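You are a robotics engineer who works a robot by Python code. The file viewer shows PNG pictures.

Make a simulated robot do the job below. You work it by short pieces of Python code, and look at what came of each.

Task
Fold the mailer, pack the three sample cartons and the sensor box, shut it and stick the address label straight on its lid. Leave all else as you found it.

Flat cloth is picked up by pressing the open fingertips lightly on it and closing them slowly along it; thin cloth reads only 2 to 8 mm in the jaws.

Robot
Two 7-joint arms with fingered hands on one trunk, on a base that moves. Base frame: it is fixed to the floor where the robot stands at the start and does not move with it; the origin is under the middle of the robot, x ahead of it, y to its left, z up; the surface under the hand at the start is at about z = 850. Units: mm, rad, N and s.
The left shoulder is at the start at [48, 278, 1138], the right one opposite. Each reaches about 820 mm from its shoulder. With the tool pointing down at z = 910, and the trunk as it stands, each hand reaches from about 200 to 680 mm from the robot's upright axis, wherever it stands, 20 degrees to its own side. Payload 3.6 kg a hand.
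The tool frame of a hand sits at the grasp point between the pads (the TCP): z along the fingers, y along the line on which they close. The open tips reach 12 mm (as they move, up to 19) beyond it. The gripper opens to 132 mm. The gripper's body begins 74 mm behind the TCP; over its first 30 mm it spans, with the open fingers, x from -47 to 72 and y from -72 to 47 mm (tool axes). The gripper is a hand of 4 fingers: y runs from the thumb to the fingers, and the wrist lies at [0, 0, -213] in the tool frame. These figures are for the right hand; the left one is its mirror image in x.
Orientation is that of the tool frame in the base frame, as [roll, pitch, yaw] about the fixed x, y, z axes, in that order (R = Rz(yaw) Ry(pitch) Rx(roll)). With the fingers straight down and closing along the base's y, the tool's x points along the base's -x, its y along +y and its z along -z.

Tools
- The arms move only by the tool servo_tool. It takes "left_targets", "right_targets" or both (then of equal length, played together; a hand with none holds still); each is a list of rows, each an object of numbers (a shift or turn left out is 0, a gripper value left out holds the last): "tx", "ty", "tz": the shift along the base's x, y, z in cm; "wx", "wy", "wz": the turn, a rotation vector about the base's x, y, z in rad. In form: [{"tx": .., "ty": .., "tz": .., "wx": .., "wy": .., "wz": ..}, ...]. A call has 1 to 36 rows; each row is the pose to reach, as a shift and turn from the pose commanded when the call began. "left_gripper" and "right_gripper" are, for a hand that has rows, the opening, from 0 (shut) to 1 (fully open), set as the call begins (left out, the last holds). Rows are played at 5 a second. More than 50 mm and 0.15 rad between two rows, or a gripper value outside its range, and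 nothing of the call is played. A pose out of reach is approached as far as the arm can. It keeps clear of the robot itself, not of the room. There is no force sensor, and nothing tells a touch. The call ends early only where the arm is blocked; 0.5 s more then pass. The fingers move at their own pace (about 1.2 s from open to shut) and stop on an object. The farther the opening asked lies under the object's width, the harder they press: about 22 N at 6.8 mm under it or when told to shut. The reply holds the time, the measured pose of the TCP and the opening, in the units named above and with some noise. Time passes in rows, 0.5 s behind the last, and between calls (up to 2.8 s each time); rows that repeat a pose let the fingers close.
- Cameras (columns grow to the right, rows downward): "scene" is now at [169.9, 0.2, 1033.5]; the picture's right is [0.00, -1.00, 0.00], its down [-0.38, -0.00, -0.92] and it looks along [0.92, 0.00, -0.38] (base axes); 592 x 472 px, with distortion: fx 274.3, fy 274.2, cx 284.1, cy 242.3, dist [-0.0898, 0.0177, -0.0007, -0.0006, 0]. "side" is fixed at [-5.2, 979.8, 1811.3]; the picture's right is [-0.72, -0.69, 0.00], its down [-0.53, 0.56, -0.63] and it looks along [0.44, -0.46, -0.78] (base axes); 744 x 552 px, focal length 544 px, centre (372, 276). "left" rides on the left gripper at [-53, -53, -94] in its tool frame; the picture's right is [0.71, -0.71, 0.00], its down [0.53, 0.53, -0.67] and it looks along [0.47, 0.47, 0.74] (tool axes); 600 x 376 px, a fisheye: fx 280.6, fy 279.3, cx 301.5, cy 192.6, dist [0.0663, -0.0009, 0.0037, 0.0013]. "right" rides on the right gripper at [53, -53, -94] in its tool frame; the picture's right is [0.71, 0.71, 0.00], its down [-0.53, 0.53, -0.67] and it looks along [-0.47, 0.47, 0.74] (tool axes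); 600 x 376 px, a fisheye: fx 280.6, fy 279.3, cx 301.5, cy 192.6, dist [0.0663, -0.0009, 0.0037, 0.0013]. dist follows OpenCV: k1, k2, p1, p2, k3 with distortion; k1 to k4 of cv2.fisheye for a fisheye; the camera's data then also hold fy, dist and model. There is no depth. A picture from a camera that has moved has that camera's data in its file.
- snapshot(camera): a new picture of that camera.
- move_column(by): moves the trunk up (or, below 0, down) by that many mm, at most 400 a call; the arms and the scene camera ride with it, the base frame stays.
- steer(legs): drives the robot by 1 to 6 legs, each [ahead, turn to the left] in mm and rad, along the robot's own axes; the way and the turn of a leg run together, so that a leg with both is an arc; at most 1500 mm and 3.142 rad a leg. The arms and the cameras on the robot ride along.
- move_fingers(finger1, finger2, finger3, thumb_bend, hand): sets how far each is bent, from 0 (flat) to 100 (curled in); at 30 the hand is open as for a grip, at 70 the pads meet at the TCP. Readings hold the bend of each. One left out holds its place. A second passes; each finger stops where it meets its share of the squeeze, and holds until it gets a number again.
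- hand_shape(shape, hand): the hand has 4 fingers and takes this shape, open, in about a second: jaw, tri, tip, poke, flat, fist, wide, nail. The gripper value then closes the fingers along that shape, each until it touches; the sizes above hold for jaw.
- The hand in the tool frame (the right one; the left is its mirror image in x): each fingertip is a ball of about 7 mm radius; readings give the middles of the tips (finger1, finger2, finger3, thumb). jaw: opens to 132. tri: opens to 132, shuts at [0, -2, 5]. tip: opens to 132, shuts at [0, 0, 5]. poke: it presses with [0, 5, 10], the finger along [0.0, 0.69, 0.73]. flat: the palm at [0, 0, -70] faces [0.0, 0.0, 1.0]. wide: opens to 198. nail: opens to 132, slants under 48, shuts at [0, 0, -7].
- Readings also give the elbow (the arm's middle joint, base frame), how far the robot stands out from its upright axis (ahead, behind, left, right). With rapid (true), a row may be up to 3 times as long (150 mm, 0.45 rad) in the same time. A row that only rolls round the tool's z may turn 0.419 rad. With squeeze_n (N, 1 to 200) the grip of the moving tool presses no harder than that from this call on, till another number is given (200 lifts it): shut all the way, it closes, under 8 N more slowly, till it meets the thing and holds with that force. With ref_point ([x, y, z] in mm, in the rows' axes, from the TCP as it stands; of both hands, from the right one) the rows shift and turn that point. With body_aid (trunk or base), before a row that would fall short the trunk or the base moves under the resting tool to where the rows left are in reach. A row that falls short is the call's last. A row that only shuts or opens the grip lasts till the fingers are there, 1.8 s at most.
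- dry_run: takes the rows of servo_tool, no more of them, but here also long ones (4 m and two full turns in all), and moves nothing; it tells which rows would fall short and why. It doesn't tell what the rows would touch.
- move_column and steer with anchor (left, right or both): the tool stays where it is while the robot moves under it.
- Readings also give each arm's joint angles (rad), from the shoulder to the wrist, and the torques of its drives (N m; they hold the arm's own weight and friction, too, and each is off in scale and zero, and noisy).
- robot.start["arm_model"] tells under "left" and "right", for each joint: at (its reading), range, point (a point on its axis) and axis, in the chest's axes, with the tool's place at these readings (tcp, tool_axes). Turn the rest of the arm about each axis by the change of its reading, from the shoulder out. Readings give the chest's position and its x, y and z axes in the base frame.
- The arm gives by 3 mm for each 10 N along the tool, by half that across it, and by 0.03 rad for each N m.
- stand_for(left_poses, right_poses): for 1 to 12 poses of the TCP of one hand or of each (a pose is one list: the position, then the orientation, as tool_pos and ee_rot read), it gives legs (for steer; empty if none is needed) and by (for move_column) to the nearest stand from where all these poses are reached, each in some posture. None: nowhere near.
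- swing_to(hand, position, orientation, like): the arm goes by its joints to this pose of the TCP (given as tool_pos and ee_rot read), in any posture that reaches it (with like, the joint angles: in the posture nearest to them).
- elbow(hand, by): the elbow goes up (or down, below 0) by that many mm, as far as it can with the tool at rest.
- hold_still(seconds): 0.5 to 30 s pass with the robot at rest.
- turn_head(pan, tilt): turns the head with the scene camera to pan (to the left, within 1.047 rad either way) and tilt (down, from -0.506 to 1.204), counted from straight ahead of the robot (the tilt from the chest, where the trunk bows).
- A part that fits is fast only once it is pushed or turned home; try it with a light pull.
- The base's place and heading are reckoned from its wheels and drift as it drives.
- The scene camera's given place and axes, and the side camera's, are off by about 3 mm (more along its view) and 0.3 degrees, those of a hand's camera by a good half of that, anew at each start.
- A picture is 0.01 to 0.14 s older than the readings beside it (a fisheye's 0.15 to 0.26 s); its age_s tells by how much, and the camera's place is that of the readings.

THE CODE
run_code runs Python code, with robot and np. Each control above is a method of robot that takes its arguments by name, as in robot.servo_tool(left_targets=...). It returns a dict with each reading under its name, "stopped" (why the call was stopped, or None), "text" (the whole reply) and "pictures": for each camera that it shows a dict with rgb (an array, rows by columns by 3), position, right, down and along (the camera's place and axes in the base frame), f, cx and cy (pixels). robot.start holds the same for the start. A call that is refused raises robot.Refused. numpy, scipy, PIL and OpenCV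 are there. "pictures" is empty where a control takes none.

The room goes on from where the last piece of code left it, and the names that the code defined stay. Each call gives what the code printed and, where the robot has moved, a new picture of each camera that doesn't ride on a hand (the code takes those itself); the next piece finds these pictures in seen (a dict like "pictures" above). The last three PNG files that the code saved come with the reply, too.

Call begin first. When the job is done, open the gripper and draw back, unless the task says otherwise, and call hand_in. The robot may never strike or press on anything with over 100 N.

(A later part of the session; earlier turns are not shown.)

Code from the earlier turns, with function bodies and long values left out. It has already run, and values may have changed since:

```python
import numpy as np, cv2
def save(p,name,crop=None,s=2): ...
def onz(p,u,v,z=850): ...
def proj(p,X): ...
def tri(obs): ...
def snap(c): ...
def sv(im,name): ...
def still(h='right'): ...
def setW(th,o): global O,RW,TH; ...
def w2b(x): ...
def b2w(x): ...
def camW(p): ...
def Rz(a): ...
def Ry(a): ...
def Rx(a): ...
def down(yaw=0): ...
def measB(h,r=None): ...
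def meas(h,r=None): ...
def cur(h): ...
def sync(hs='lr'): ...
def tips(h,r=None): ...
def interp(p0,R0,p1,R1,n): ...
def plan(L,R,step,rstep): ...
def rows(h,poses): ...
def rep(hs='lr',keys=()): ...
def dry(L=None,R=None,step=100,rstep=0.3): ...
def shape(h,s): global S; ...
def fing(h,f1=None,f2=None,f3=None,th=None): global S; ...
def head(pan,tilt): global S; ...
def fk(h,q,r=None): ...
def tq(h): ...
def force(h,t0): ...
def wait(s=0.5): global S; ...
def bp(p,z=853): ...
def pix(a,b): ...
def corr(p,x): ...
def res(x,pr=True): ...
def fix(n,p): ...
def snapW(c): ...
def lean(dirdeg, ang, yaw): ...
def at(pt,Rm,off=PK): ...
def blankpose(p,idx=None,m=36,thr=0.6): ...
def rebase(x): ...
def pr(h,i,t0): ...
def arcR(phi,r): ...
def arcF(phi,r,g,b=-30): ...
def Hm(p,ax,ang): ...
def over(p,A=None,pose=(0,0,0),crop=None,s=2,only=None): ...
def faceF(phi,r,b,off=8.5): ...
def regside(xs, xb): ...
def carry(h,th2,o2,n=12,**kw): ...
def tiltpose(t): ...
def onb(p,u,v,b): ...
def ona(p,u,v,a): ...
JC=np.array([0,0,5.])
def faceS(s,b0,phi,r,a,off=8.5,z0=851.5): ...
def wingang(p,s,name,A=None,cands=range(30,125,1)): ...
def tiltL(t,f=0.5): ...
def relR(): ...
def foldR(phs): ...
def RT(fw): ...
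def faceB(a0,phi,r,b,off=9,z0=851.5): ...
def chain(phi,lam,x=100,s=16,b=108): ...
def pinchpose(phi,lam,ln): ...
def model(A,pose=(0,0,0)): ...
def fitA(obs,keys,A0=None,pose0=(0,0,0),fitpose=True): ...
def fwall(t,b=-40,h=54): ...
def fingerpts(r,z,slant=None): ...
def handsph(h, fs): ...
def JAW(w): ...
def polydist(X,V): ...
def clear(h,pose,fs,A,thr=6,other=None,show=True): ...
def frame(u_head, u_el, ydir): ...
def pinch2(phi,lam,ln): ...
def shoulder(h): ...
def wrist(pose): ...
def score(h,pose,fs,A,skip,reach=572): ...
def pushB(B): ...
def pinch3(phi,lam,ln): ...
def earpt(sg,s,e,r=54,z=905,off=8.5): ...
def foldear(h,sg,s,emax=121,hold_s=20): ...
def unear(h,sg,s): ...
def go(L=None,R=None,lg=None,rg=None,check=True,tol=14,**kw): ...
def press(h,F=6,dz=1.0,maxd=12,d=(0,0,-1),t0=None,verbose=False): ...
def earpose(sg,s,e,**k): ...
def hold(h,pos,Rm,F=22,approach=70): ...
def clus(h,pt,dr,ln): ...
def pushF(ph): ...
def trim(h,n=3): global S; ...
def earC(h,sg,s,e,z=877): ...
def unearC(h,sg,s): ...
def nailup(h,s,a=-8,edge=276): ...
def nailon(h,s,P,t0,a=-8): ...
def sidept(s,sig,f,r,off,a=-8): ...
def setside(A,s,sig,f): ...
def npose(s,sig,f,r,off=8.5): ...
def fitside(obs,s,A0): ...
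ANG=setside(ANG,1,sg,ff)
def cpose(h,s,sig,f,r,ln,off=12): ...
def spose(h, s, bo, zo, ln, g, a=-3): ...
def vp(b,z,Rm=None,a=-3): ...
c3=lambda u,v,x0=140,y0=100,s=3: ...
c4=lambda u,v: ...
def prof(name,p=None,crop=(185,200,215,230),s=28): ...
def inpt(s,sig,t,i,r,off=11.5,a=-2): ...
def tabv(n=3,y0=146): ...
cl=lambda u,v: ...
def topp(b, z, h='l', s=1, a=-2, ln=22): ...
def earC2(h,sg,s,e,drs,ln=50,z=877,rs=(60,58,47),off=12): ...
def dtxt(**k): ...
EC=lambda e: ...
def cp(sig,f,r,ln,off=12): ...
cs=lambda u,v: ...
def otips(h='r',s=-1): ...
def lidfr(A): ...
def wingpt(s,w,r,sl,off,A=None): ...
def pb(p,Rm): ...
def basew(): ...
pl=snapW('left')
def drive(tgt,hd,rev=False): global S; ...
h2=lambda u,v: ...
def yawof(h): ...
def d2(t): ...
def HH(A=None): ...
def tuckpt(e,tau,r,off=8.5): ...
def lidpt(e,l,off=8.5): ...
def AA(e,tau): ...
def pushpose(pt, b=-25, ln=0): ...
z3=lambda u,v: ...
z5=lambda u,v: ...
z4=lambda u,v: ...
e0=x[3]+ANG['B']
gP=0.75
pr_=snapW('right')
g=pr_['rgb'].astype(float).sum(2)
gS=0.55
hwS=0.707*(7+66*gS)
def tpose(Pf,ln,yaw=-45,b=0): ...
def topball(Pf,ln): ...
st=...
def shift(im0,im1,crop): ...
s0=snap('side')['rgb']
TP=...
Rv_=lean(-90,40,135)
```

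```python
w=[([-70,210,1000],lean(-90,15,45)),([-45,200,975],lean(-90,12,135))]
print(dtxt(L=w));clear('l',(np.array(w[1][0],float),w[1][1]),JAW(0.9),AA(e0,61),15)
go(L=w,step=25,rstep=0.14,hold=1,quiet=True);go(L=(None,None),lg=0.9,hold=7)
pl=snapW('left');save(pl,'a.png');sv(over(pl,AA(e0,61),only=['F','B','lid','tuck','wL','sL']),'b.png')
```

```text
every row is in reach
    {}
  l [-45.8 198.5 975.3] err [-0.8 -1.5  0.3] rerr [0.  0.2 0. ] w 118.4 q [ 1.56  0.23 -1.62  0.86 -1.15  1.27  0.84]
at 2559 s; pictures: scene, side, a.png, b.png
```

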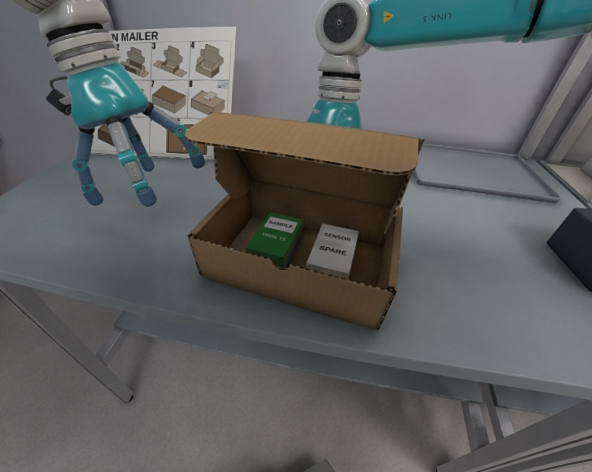

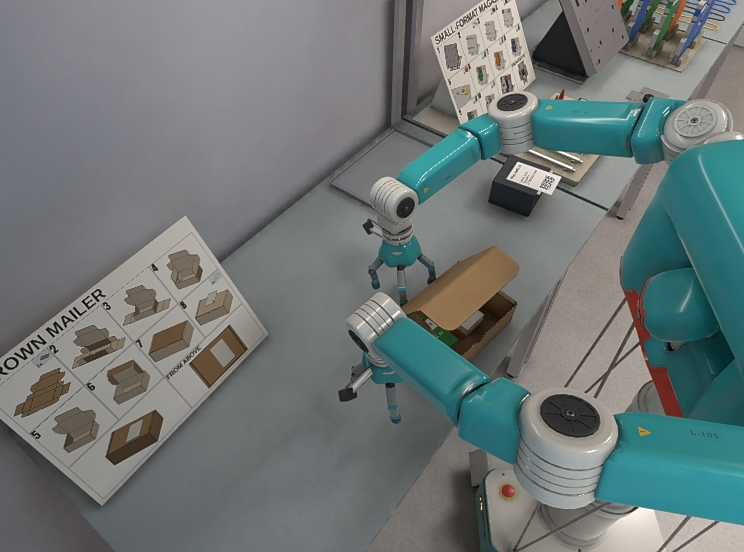

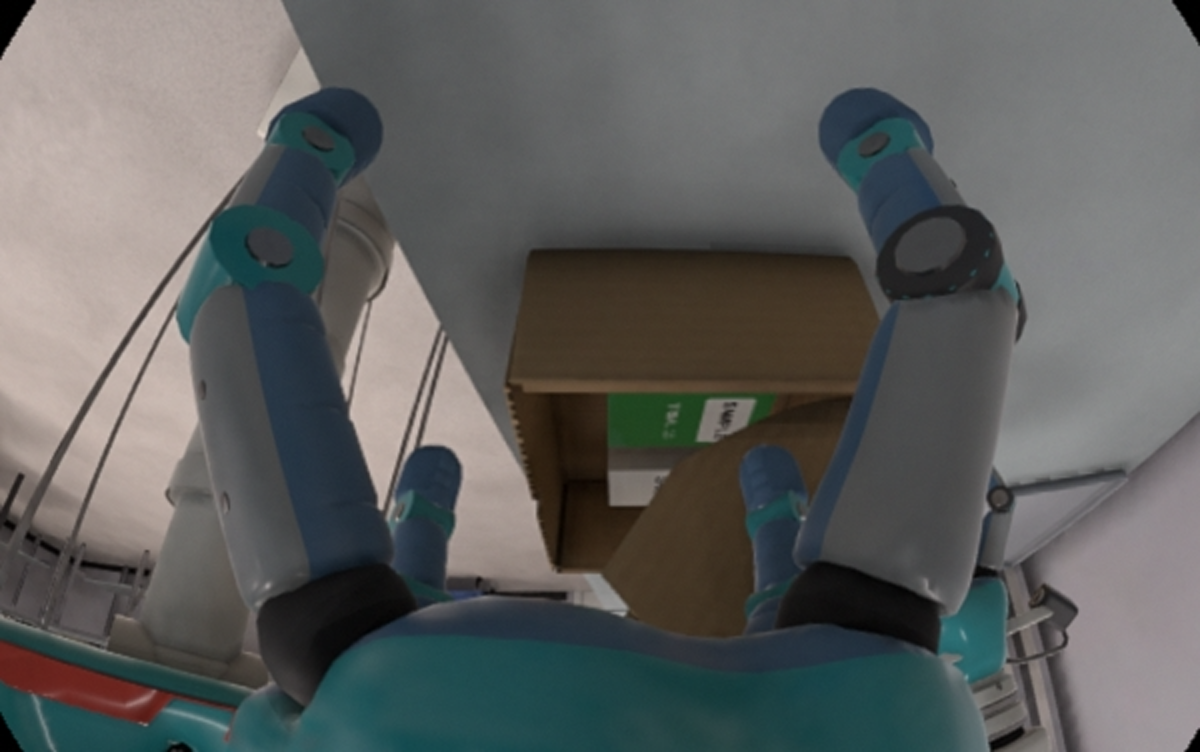

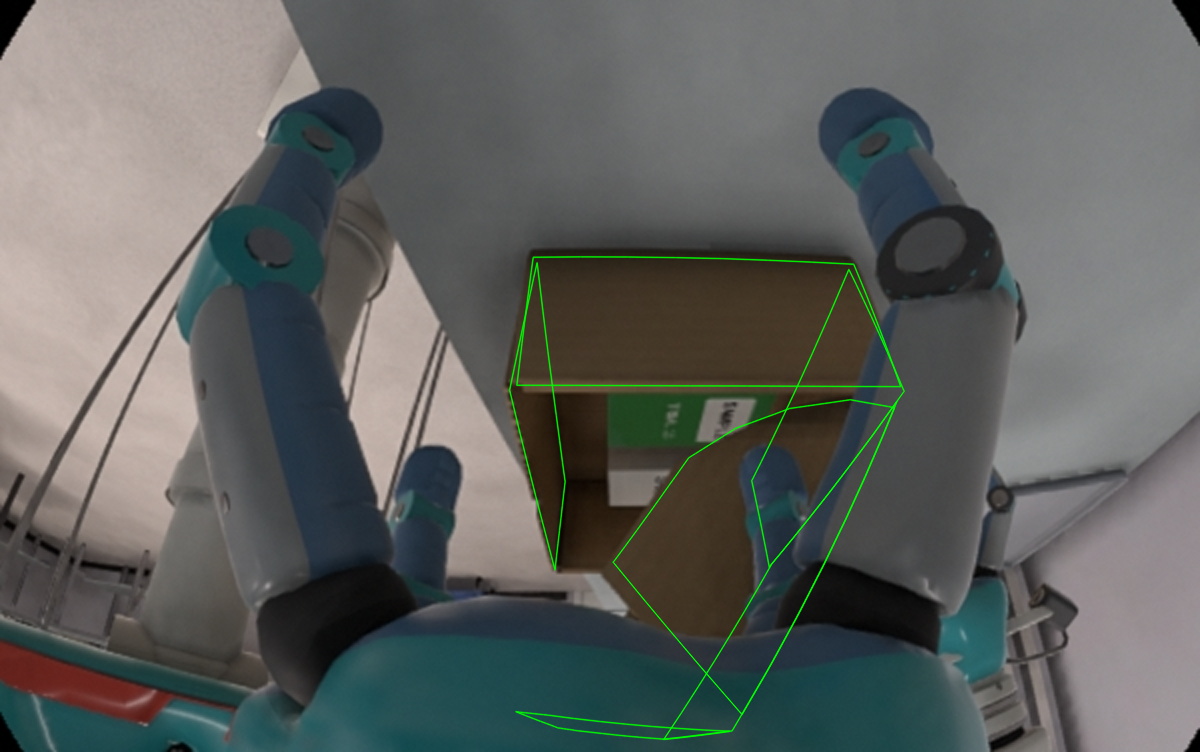

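```python
p=snapW('scene');ps=snapW('side')
obs=[(p,'F',1,z4(165,627)),(p,'F',2,z4(971,844)),(p,'F',3,z4(903,993)),(p,'lid',1,z4(251,133)),(p,'lid',2,z4(1094,241)),(p,'wL',5,z4(269,396)),(p,'tuck',2,z4(172,246)),(p,'tuck',3,z4(985,374)),
     (ps,'lid',1,z5(389,551)),(ps,'lid',2,z5(783,229)),(ps,'F',2,z5(882,518)),(ps,'F',1,z5(493,881)),
     (pl,'wL',5,h2(604,575)),(pl,'F',1,h2(507,388)),(pl,'F',2,h2(555,569))]
x=fitA(obs,['lid','B','tuck','F'],AA(e0,61));print('e',x[3]+x[4])
A=dict(ANG);A.update(lid=x[3],B=x[4],tuck=x[5],F=x[6])
sv(over(p,A,x[:3],crop=(150,80,450,340),s=4,only=['F','B','lid','tuck','wL','wR']),'a.png')
sv(over(pl,A,x[:3],crop=(230,100,500,340),s=4,only=['F','B','lid','tuck','wL','sL']),'b.png')
sv(over(snapW('right'),A,x[:3],only=['B','lid']),'c.png')
```

```text
fit [-0.86 -0.11  0.11 35.03 88.88 61.25 87.01] res [ 0.3  0.7 -0.8 -0.1 -0.4 -0.1  0.6 -0.9 -0.1 -1.6 -0.8  0.1 -3.7 -0.2  4.9  1.  -0.5 -0.1 -0.5 -0.6  0.6  1.2  1.4  0.  -0.  -3.5  0.9  1.1 -0.   0.2]
e 123.90729954075124
at 2559 s; pictures: a.png, b.png, c.png
```

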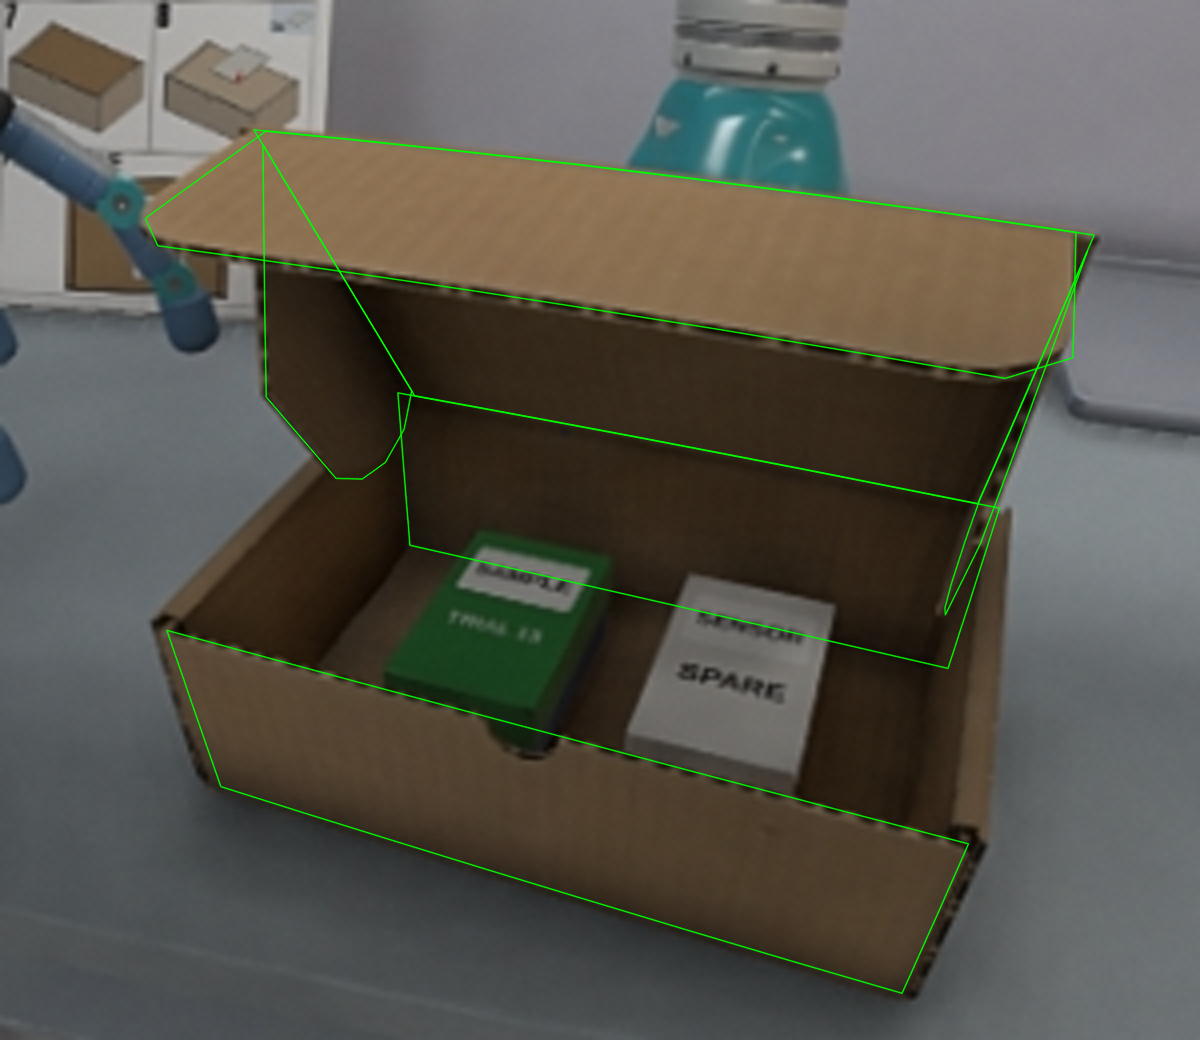

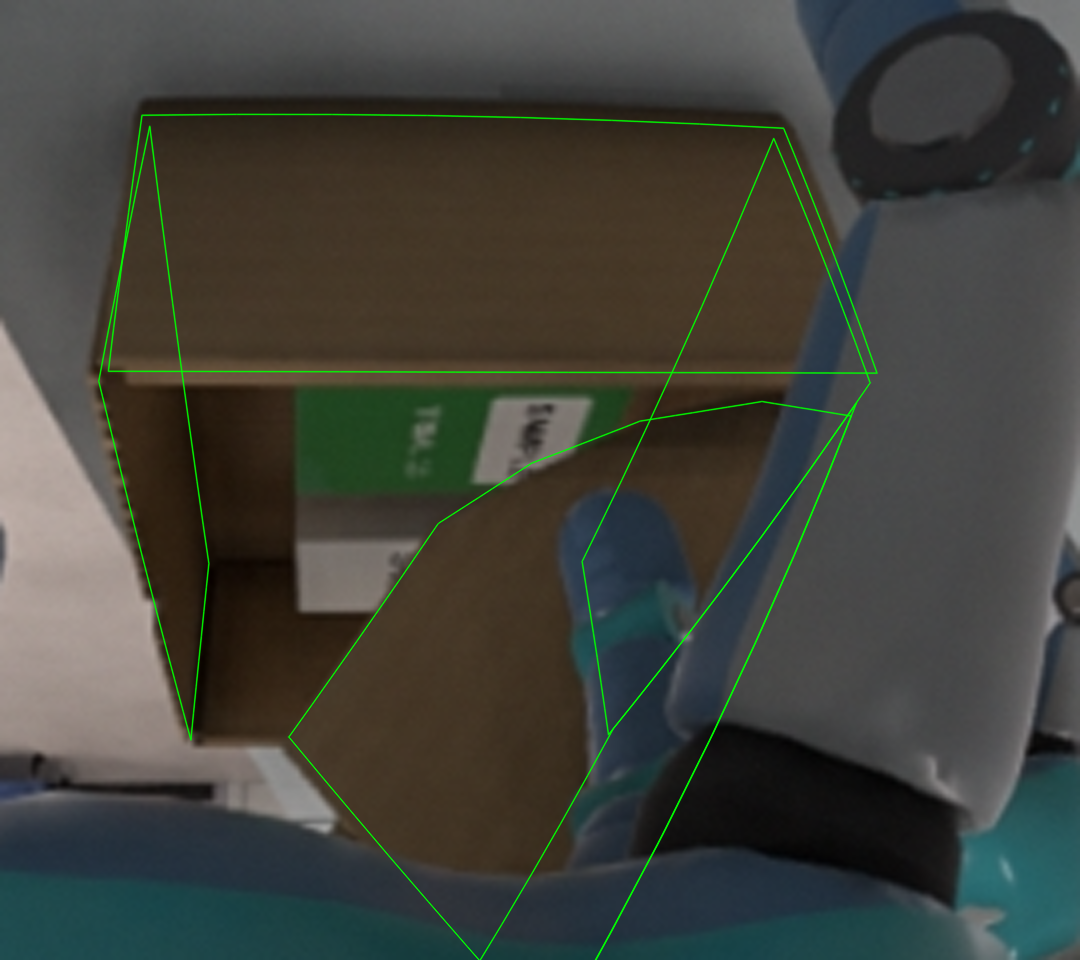

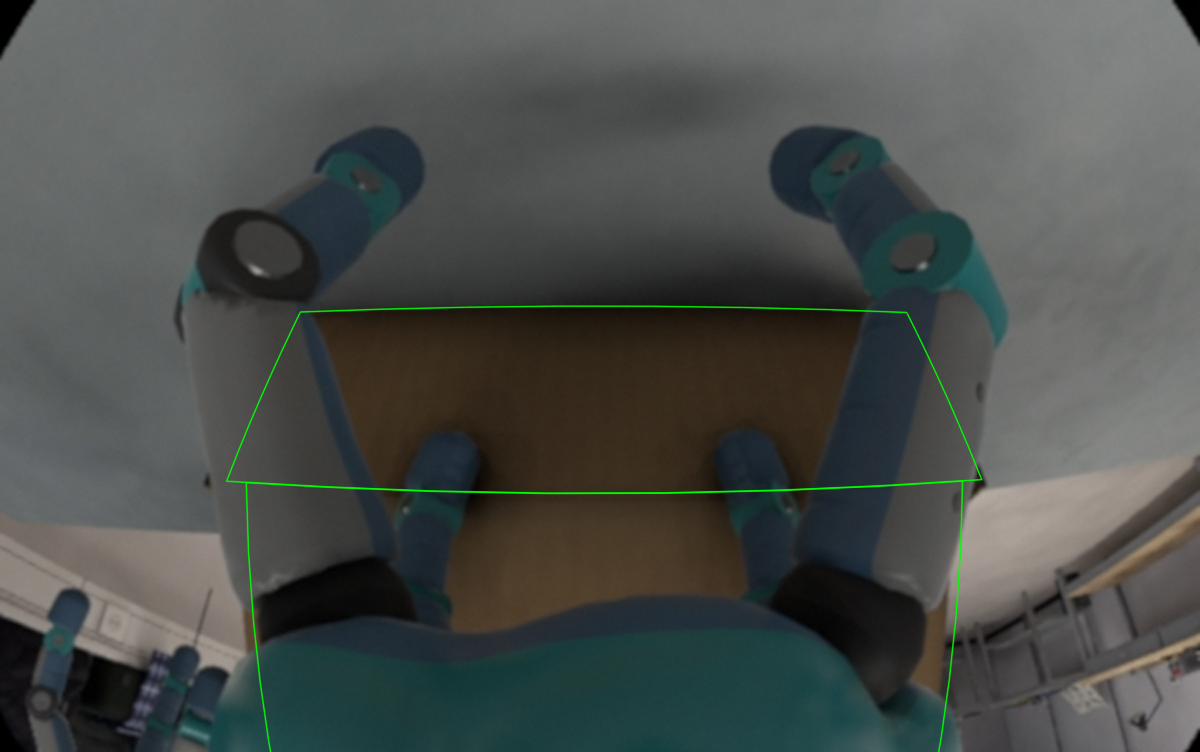

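```python
rebase(x[:3]);ANG.update(B=89.3,F=87);e0=123.9
st=[(124,61,40,8),(131,64,40,10),(137,67,40,13),(140,72,40,16),(141,84,40,20),(142,97,39,24),(144,106.5,39,27),(150,107,38,29),(155,106.5,38,30.5),(160,105,38,32)]
bT=12
TP=[tpose(tuckpt(e,t,r),ln,-45,bT) for e,t,r,ln in st]
w=[([-55,205,1060],lean(-90,8,60)),([-40,170,1110],TP[0][1]),(TP[0][0]+[0,20,42],TP[0][1])]
print(dtxt(L=w+TP))
go(L=w[0],lg=gS,step=25,rstep=0.14,quiet=True)
go(L=w[1:],step=25,rstep=0.14,quiet=True)
go(L=(TP[0][0]+[0,0,14],TP[0][1]),step=12,hold=3);trim('l')
go(L=TP[:4],step=5,hold=2)
T=tips('l');print(T)
p=snapW('scene');ps=snapW('side');pl=snapW('left')
sv(over(p,AA(140,72),crop=(150,80,450,340),s=4,only=['F','lid','tuck']),'a.png')
sv(over(pl,AA(140,72),only=['F','lid','tuck']),'b.png')
sv(over(ps,AA(140,72),crop=(340,200,560,410),s=5,only=['F','lid','tuck']),'c.png')
```

```text
left hand would fall short: row 12, 13, 14, 15, 16, 17, 18, 19, 20, 21, 22, 23, 24 (row 12: the arm would meet the robot's body; short by 1.0 mm and 0
  l [ -20.6   10.6 1077.1] err [-3.2 -1.4 -1.4] rerr [-0.  -0.2  0.4] w 72.5 q [ 1.81  0.05 -1.42  1.2  -1.47  1.33 -1.62]
trim l [-3.18 -1.2  -1.28]
  l [ -47.4   10.9 1023.6] err [ 0.4 -1.1  1.9] rerr [0.1 0.1 0.1] w 73.2 q [ 1.72  0.14 -1.53  1.51 -1.7   1.13 -1.37]
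[[ -17.19  -19.9  1026.96]
 [ -17.21   40.91 1027.89]
 [ -76.32   42.   1009.81]
 [ -74.63  -19.59 1009.98]]
at 2573 s; pictures: scene, side, a.png, b.png, c.png
```

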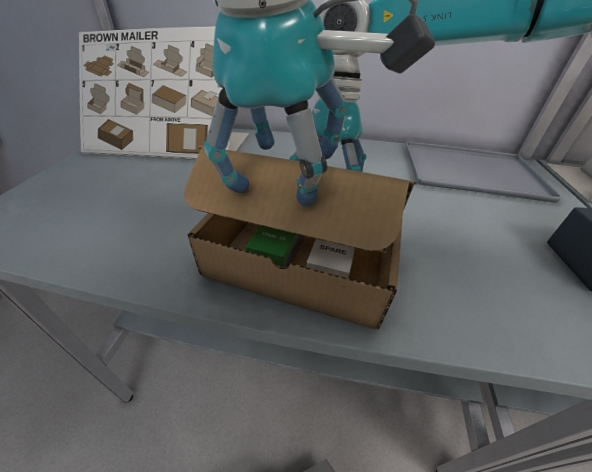

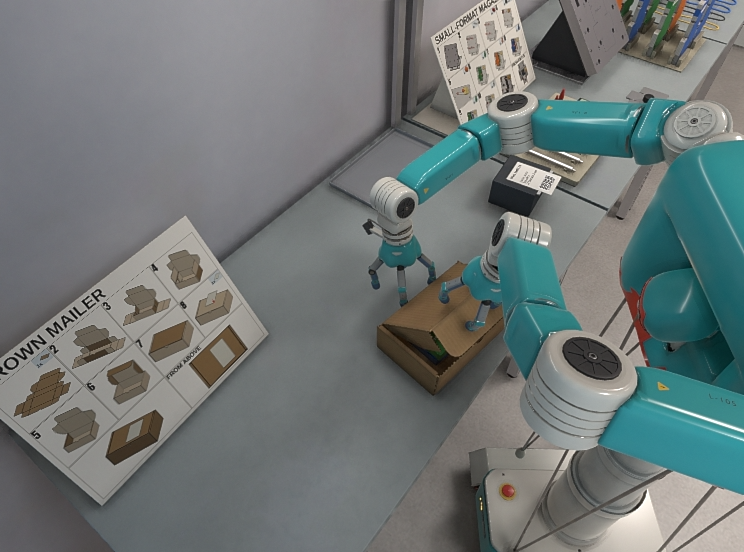

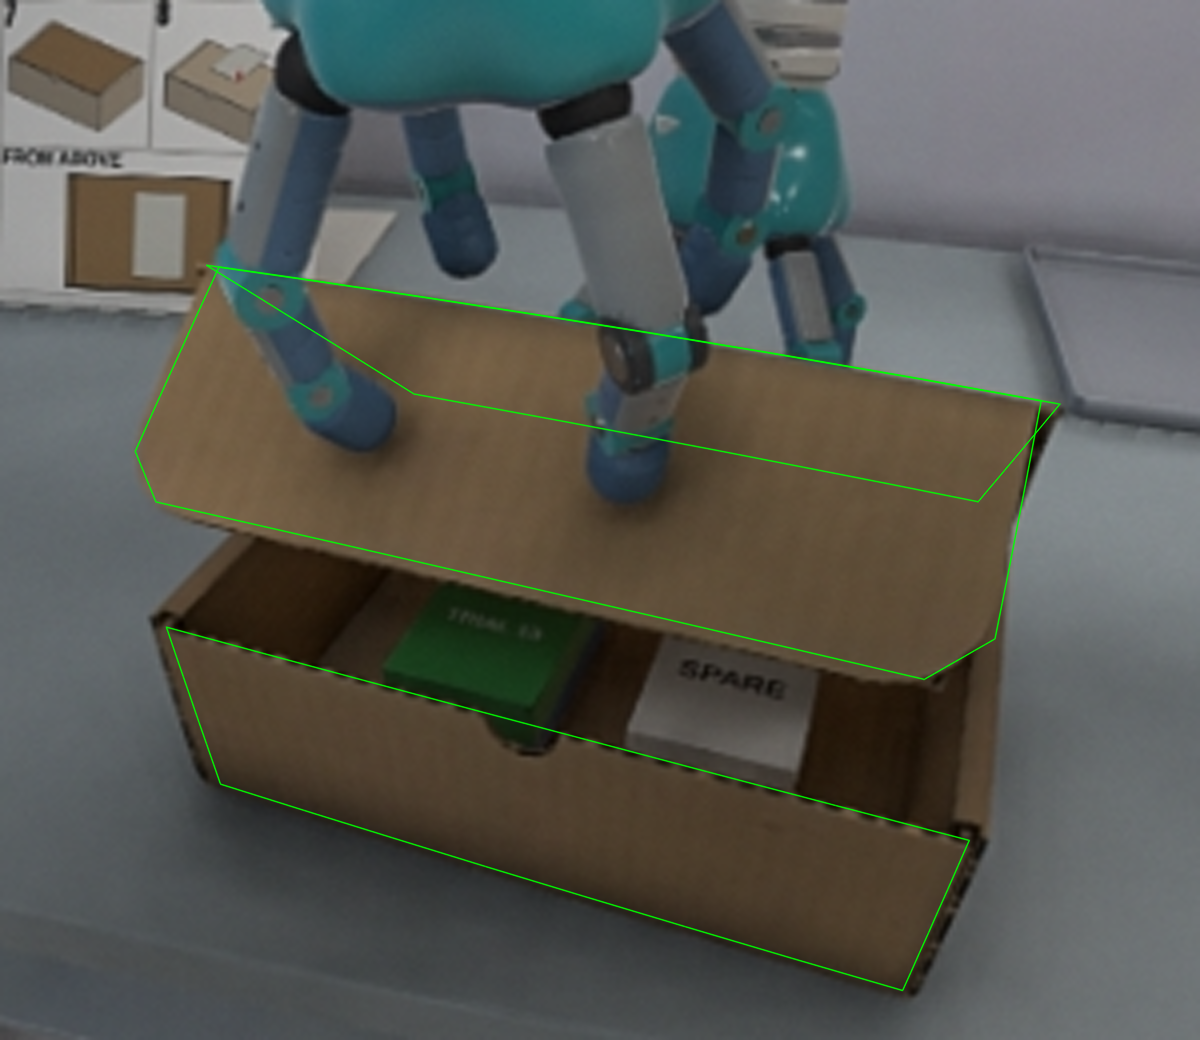

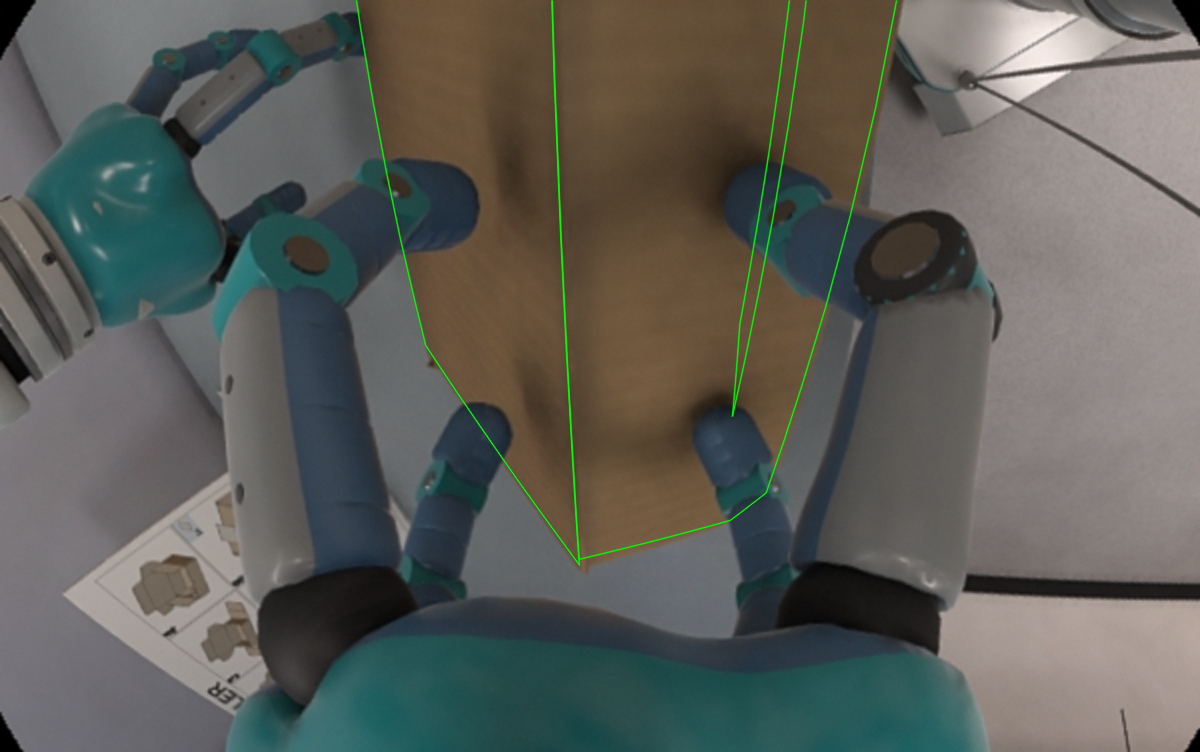

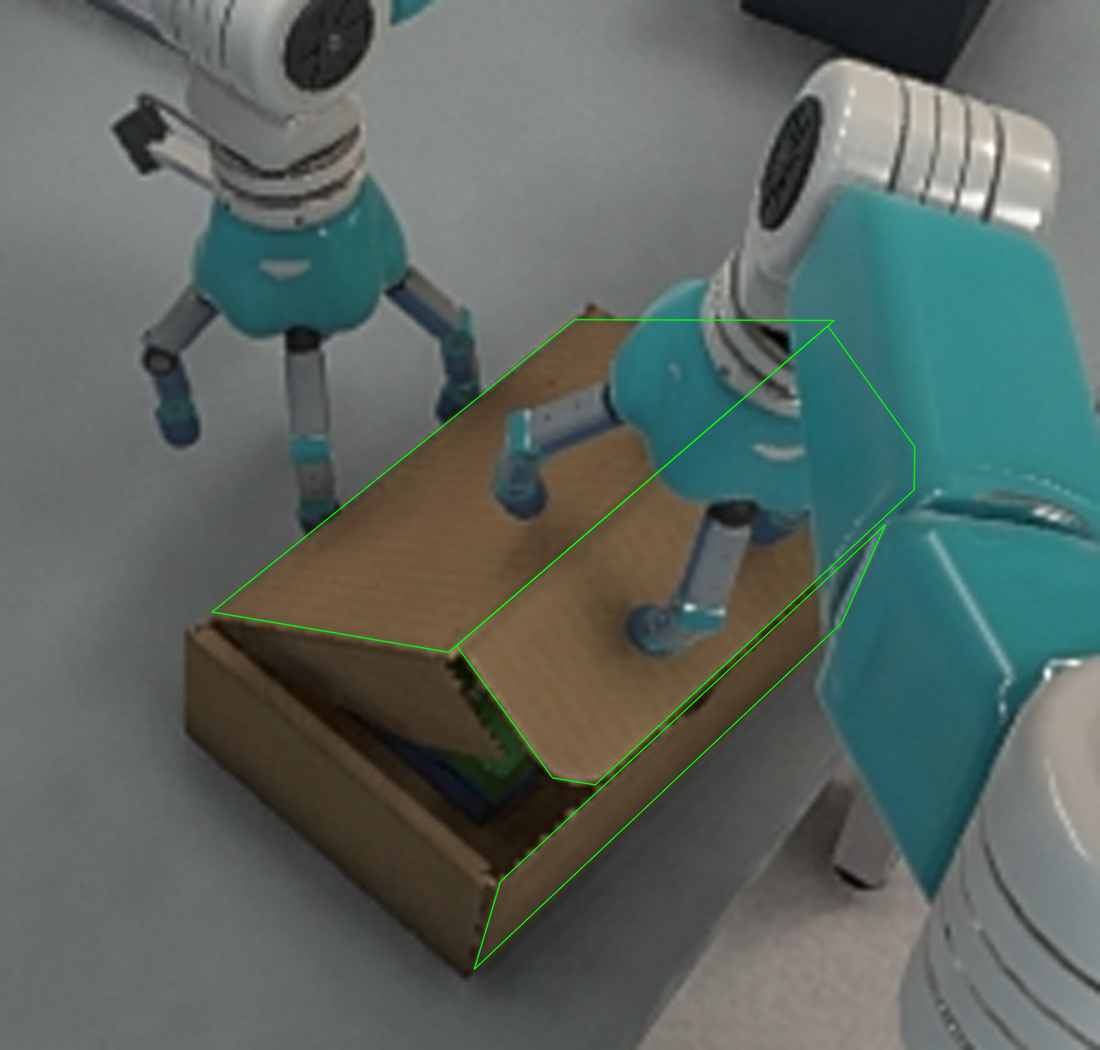

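```python
def toppose(e,l,ln,off=8.5,yaw=-45,b=None):
    Pt=lidpt(e,l,off);ll=np.radians(ln);Pf=Pt-2*hwS*np.array([np.cos(ll),0,np.sin(ll)]);return tpose(Pf,ln,yaw,bT if b is None else b)
post=[toppose(161,34,30),toppose(162,30,26),toppose(163.5,29,18),toppose(165,28,10),toppose(167,28,3),toppose(170,28,-2)]
for q,(e,t) in zip(post,((161,97),(162,97),(163.5,96),(165,96),(167,95),(170,93))): print(q[0],end='');clear('l',q,JAW(gS),AA(e,t),5,other=('r',cur('r'),JAW(gP)))
seq=TP[4:]+post
out=plan(seq,None,14,0.148);print(len(out['l']))
print(robot.dry_run(left_targets=rows('l',out['l']))['text'])
```

```text
[-58.51  12.   960.82]    {'f2tip/lid': 0.0, 'f1tip/lid': 0.0, 'thtip/tuck': 2.2, 'f3tip/tuck': 2.2}
[-63.8   12.   962.23]    {'f2tip/lid': 0.0, 'f1tip/lid': 0.0}
[-66.85  12.   963.81]    {'f2tip/lid': 0.0, 'f1tip/lid': 0.0}
[-69.25  12.   965.39]    {'f2tip/lid': 0.0, 'f1tip/lid': 0.0}
[-70.38  12.   965.11]    {'f2tip/lid': 0.0, 'f1tip/lid': 0.0}
[-71.68  12.   961.62]    {'f2tip/lid': 0.0, 'f1tip/lid': 0.0}
13
every row is in reach
left fingertips at the last pose, as now bent (base frame): [[273.0, 414.0, 957.0], [275.0, 474.0, 957.0], [213.0, 477.0, 959.0], [212.0, 415.0, 959.0]]
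at 2573 s; pictures: scene, side
```

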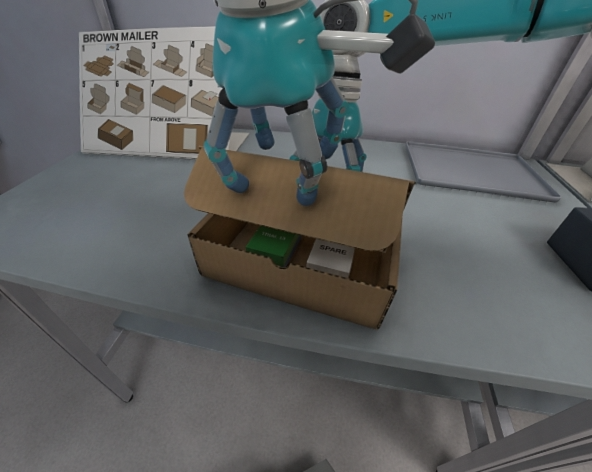

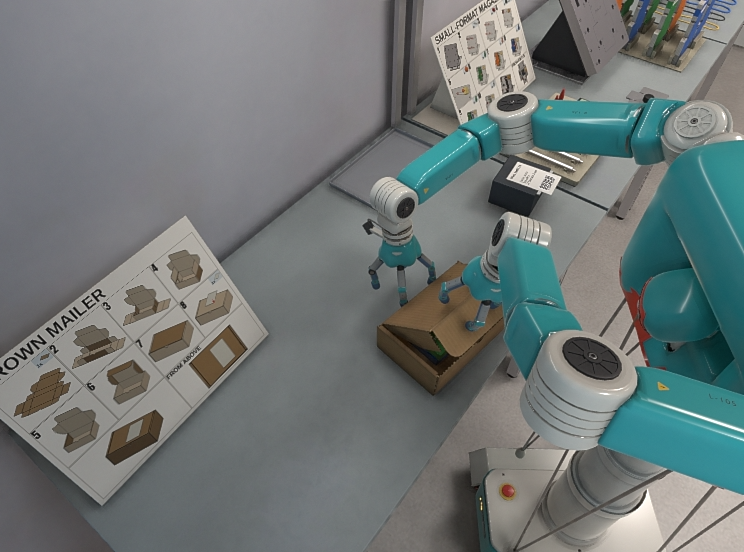

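```python
bias=[0,0.7,1.5,1.5,1.5,1.0]
TS=[(q[0]+[k,0,0],q[1]) for q,k in zip(TP[4:],bias)]
seq=TS[:3]+[TS[2]]+TS[3:]+post
go(L=seq,step=14.5,rstep=0.148)
p=snapW('scene');ps=snapW('side')
sv(over(p,AA(170,92),crop=(150,80,450,340),s=4,only=['F','lid']),'a.png')
save(ps,'c.png',crop=(340,200,560,410),s=5);rep('r')
```

```text
l [-69.6  11.6 963.3] err [ 2.1 -0.4  1.7] rerr [-0.2  0.   0.1] w 71.9 q [ 1.64 -0.01 -1.58  1.21 -1.46  1.29 -1.62]
  r [122.7   0.7 914.3] err [ 0.1  0.9 -0.7] rerr [0.3 0.2 0.1] w 99.7 q [ 1.03  0.83 -1.13  1.36 -1.65  1.41  0.67]
at 2576 s; pictures: scene, side, a.png, c.png
```

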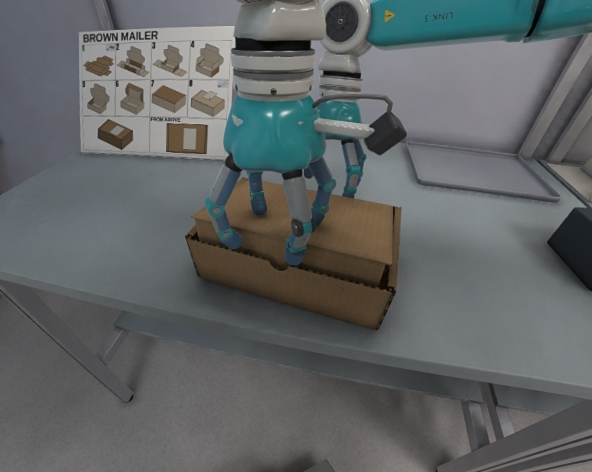

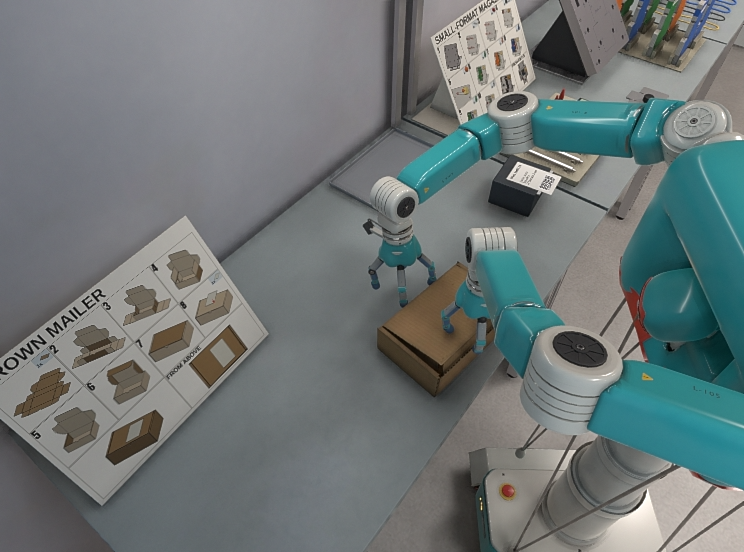

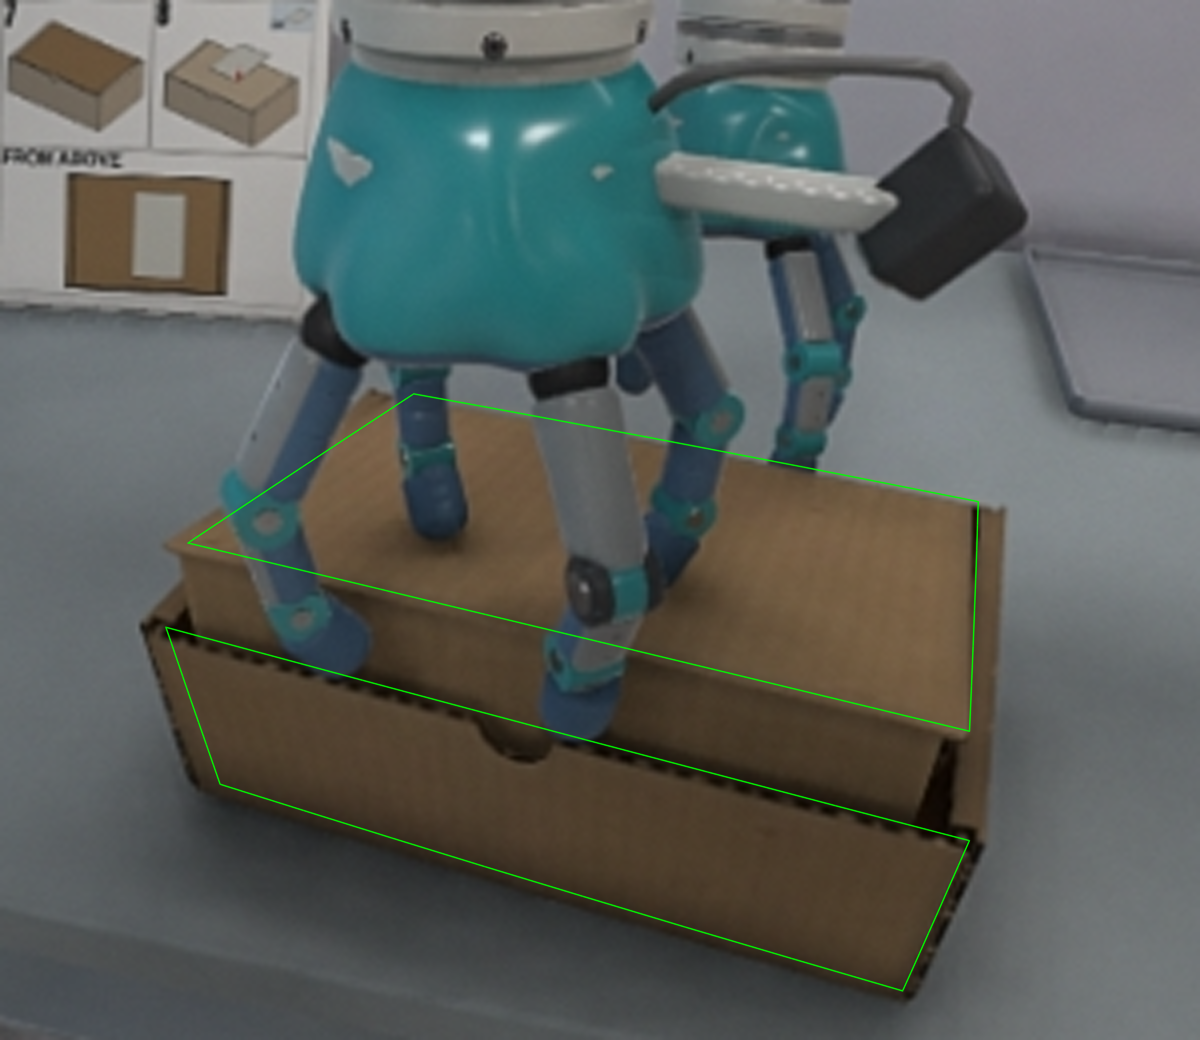

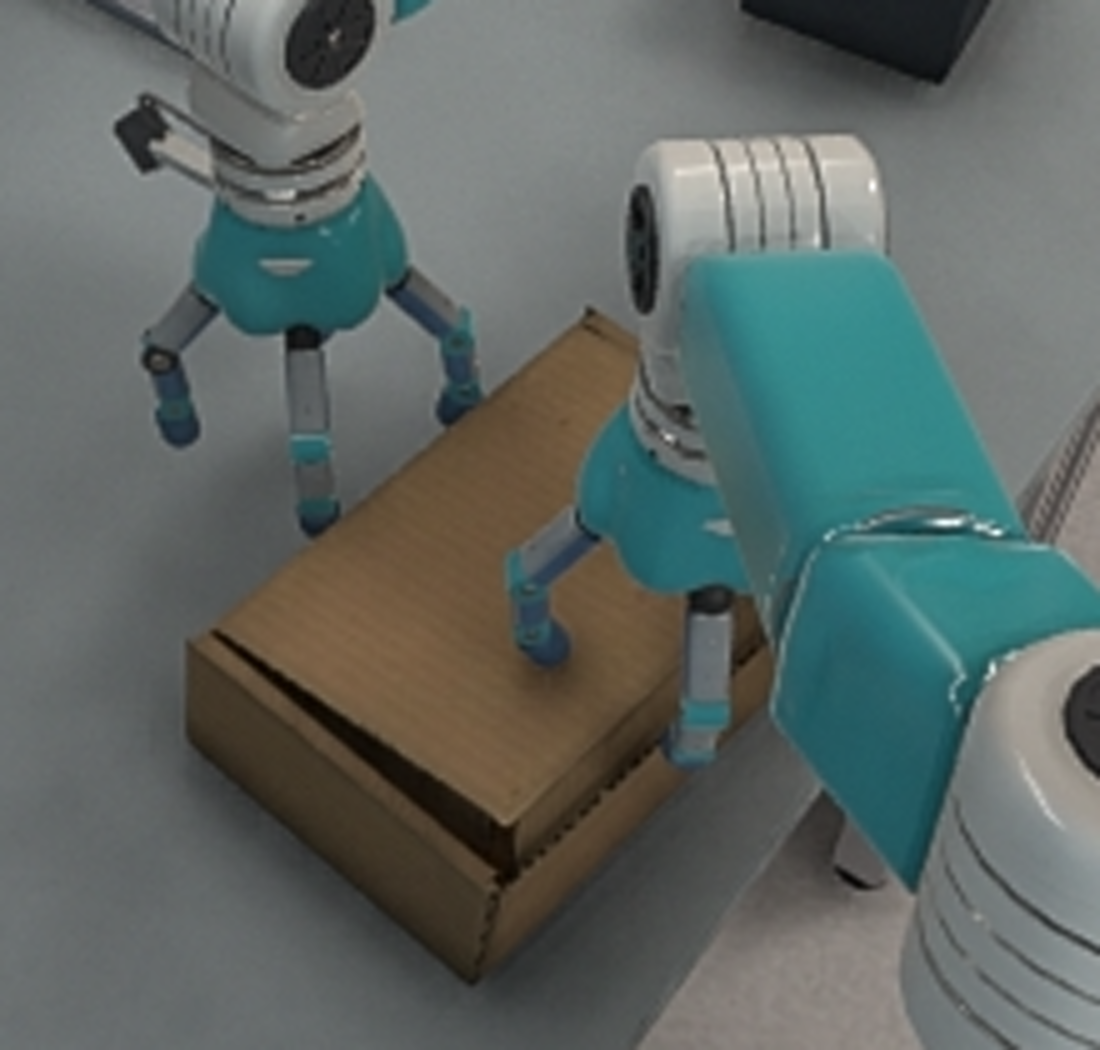

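```python
tL0=tq('l')
go(L=[toppose(175,28,-3),toppose(180,28,-4)],step=7,hold=1)
def topz(): T=tips('l');return T[np.argsort(-T[:,0])[:2]].mean(0)
print(topz(),force('l',tL0))
q=cur('l')
for k in range(1,7):
    go(L=(q[0]-[0,0,1.5*k],q[1]),hold=1,quiet=True)
    f=force('l',tL0);print(k,topz(),f)
    if f[2]>7: break
p=snapW('scene');save(p,'a.png',crop=(150,130,450,340),s=4)
wait(25);print(topz(),force('l',tL0))
save(snapW('side'),'c.png',crop=(340,200,560,410),s=5)
```

```text
l [-73.1  10.8 943.9] err [ 1.6 -1.2  2.3] rerr [-0.  -0.3 -0.4] w 71.7 q [ 1.6  -0.04 -1.61  1.16 -1.46  1.29 -1.65]
[-43.64  11.09 936.4 ] [-1.38 -0.3   0.52]
1 [-43.94  11.24 934.55] [-2.03  0.8   0.6 ]
2 [-42.61  10.61 934.36] [-2.44  0.2   1.06]
3 [-43.12  11.85 931.82] [-1.89  0.47  1.21]
4 [-43.21  11.98 931.68] [-1.55 -0.01  3.02]
5 [-43.08  11.86 931.59] [-1.46 -0.17  7.67]
[-42.86  11.66 931.73] [-1.45  0.2   7.35]
at 2606 s; pictures: scene, side, a.png, c.png
```

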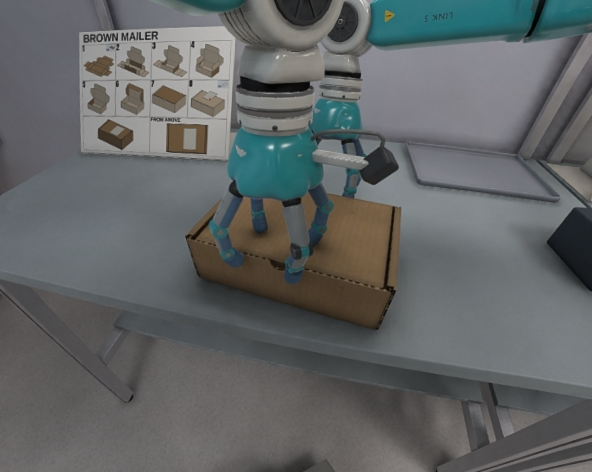

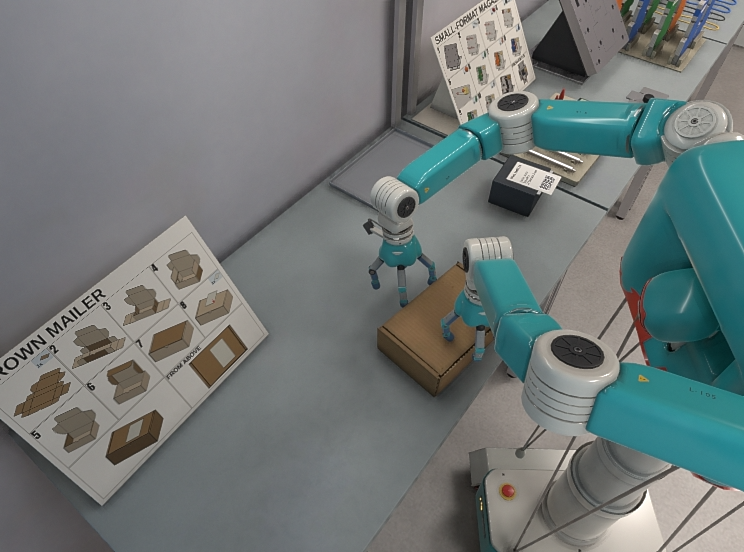

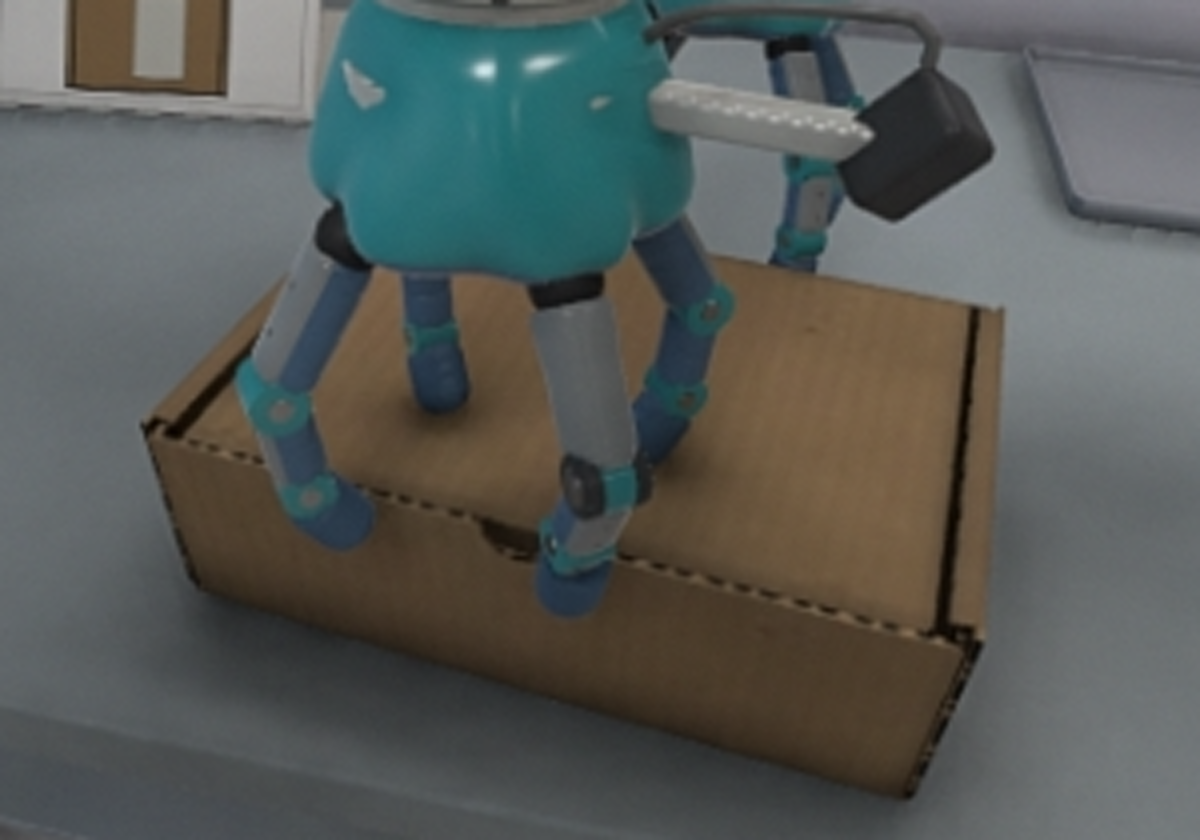

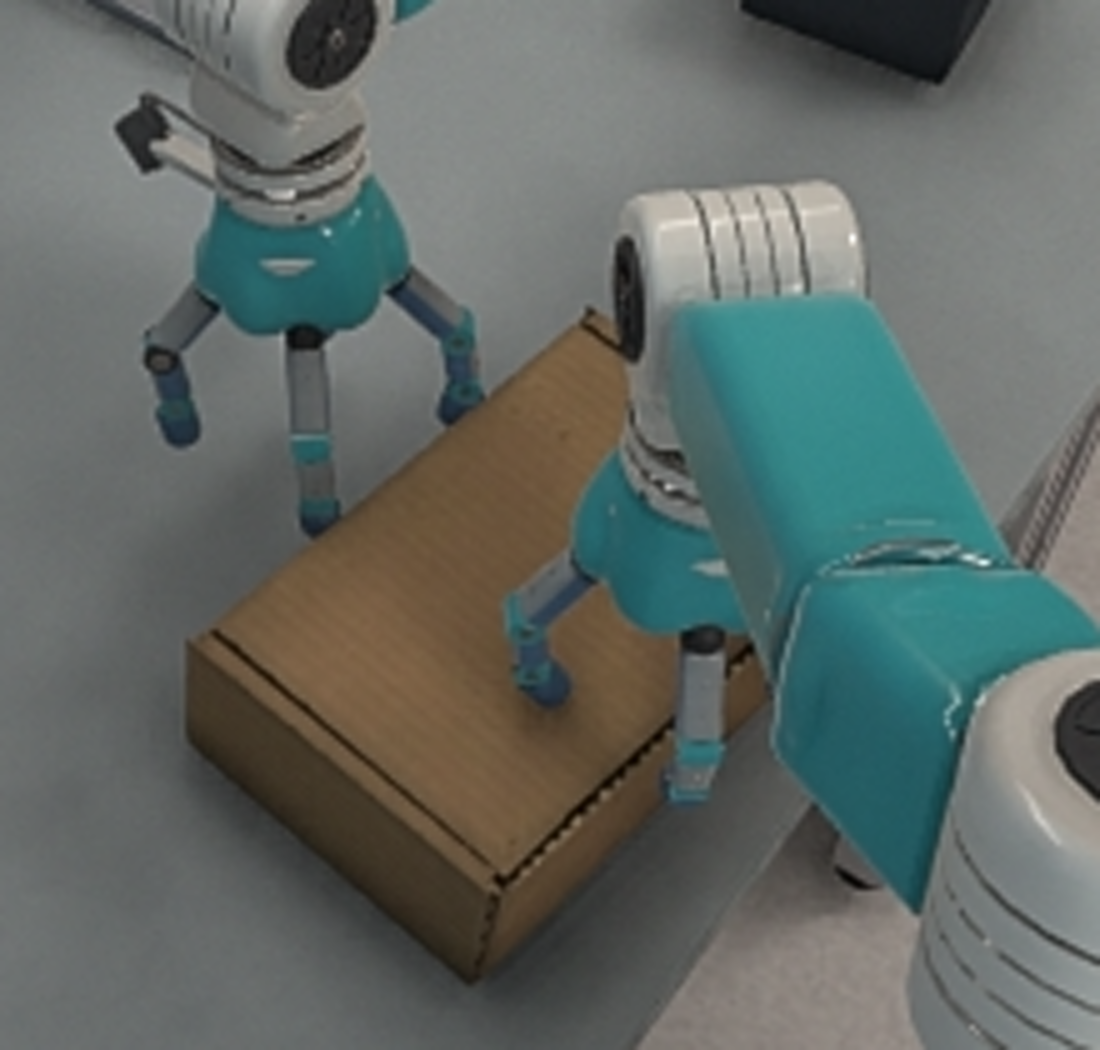

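```python
wait(15)
q=cur('l');go(L=[(q[0]+[0,0,14],q[1]),(q[0]+[0,0,60],q[1])],step=5,quiet=True)
go(L=([-130,230,1080],down(0)),step=30,quiet=True)
q=cur('r');go(R=[(q[0]+[14,0,0],q[1]),(q[0]+[20,0,120],q[1])],step=12,quiet=True)
go(R=([120,-180,1090],down(135)),step=30,quiet=True)
p=snapW('scene');save(p,'a.png',crop=(150,130,450,340),s=4)
wait(20)
p2=snapW('scene');save(p2,'b.png',crop=(150,130,450,340),s=4)
ps=snapW('side');save(ps,'c.png',crop=(360,240,540,410),s=6)
```

```text
at 2651 s; pictures: scene, side, a.png, b.png, c.png
```

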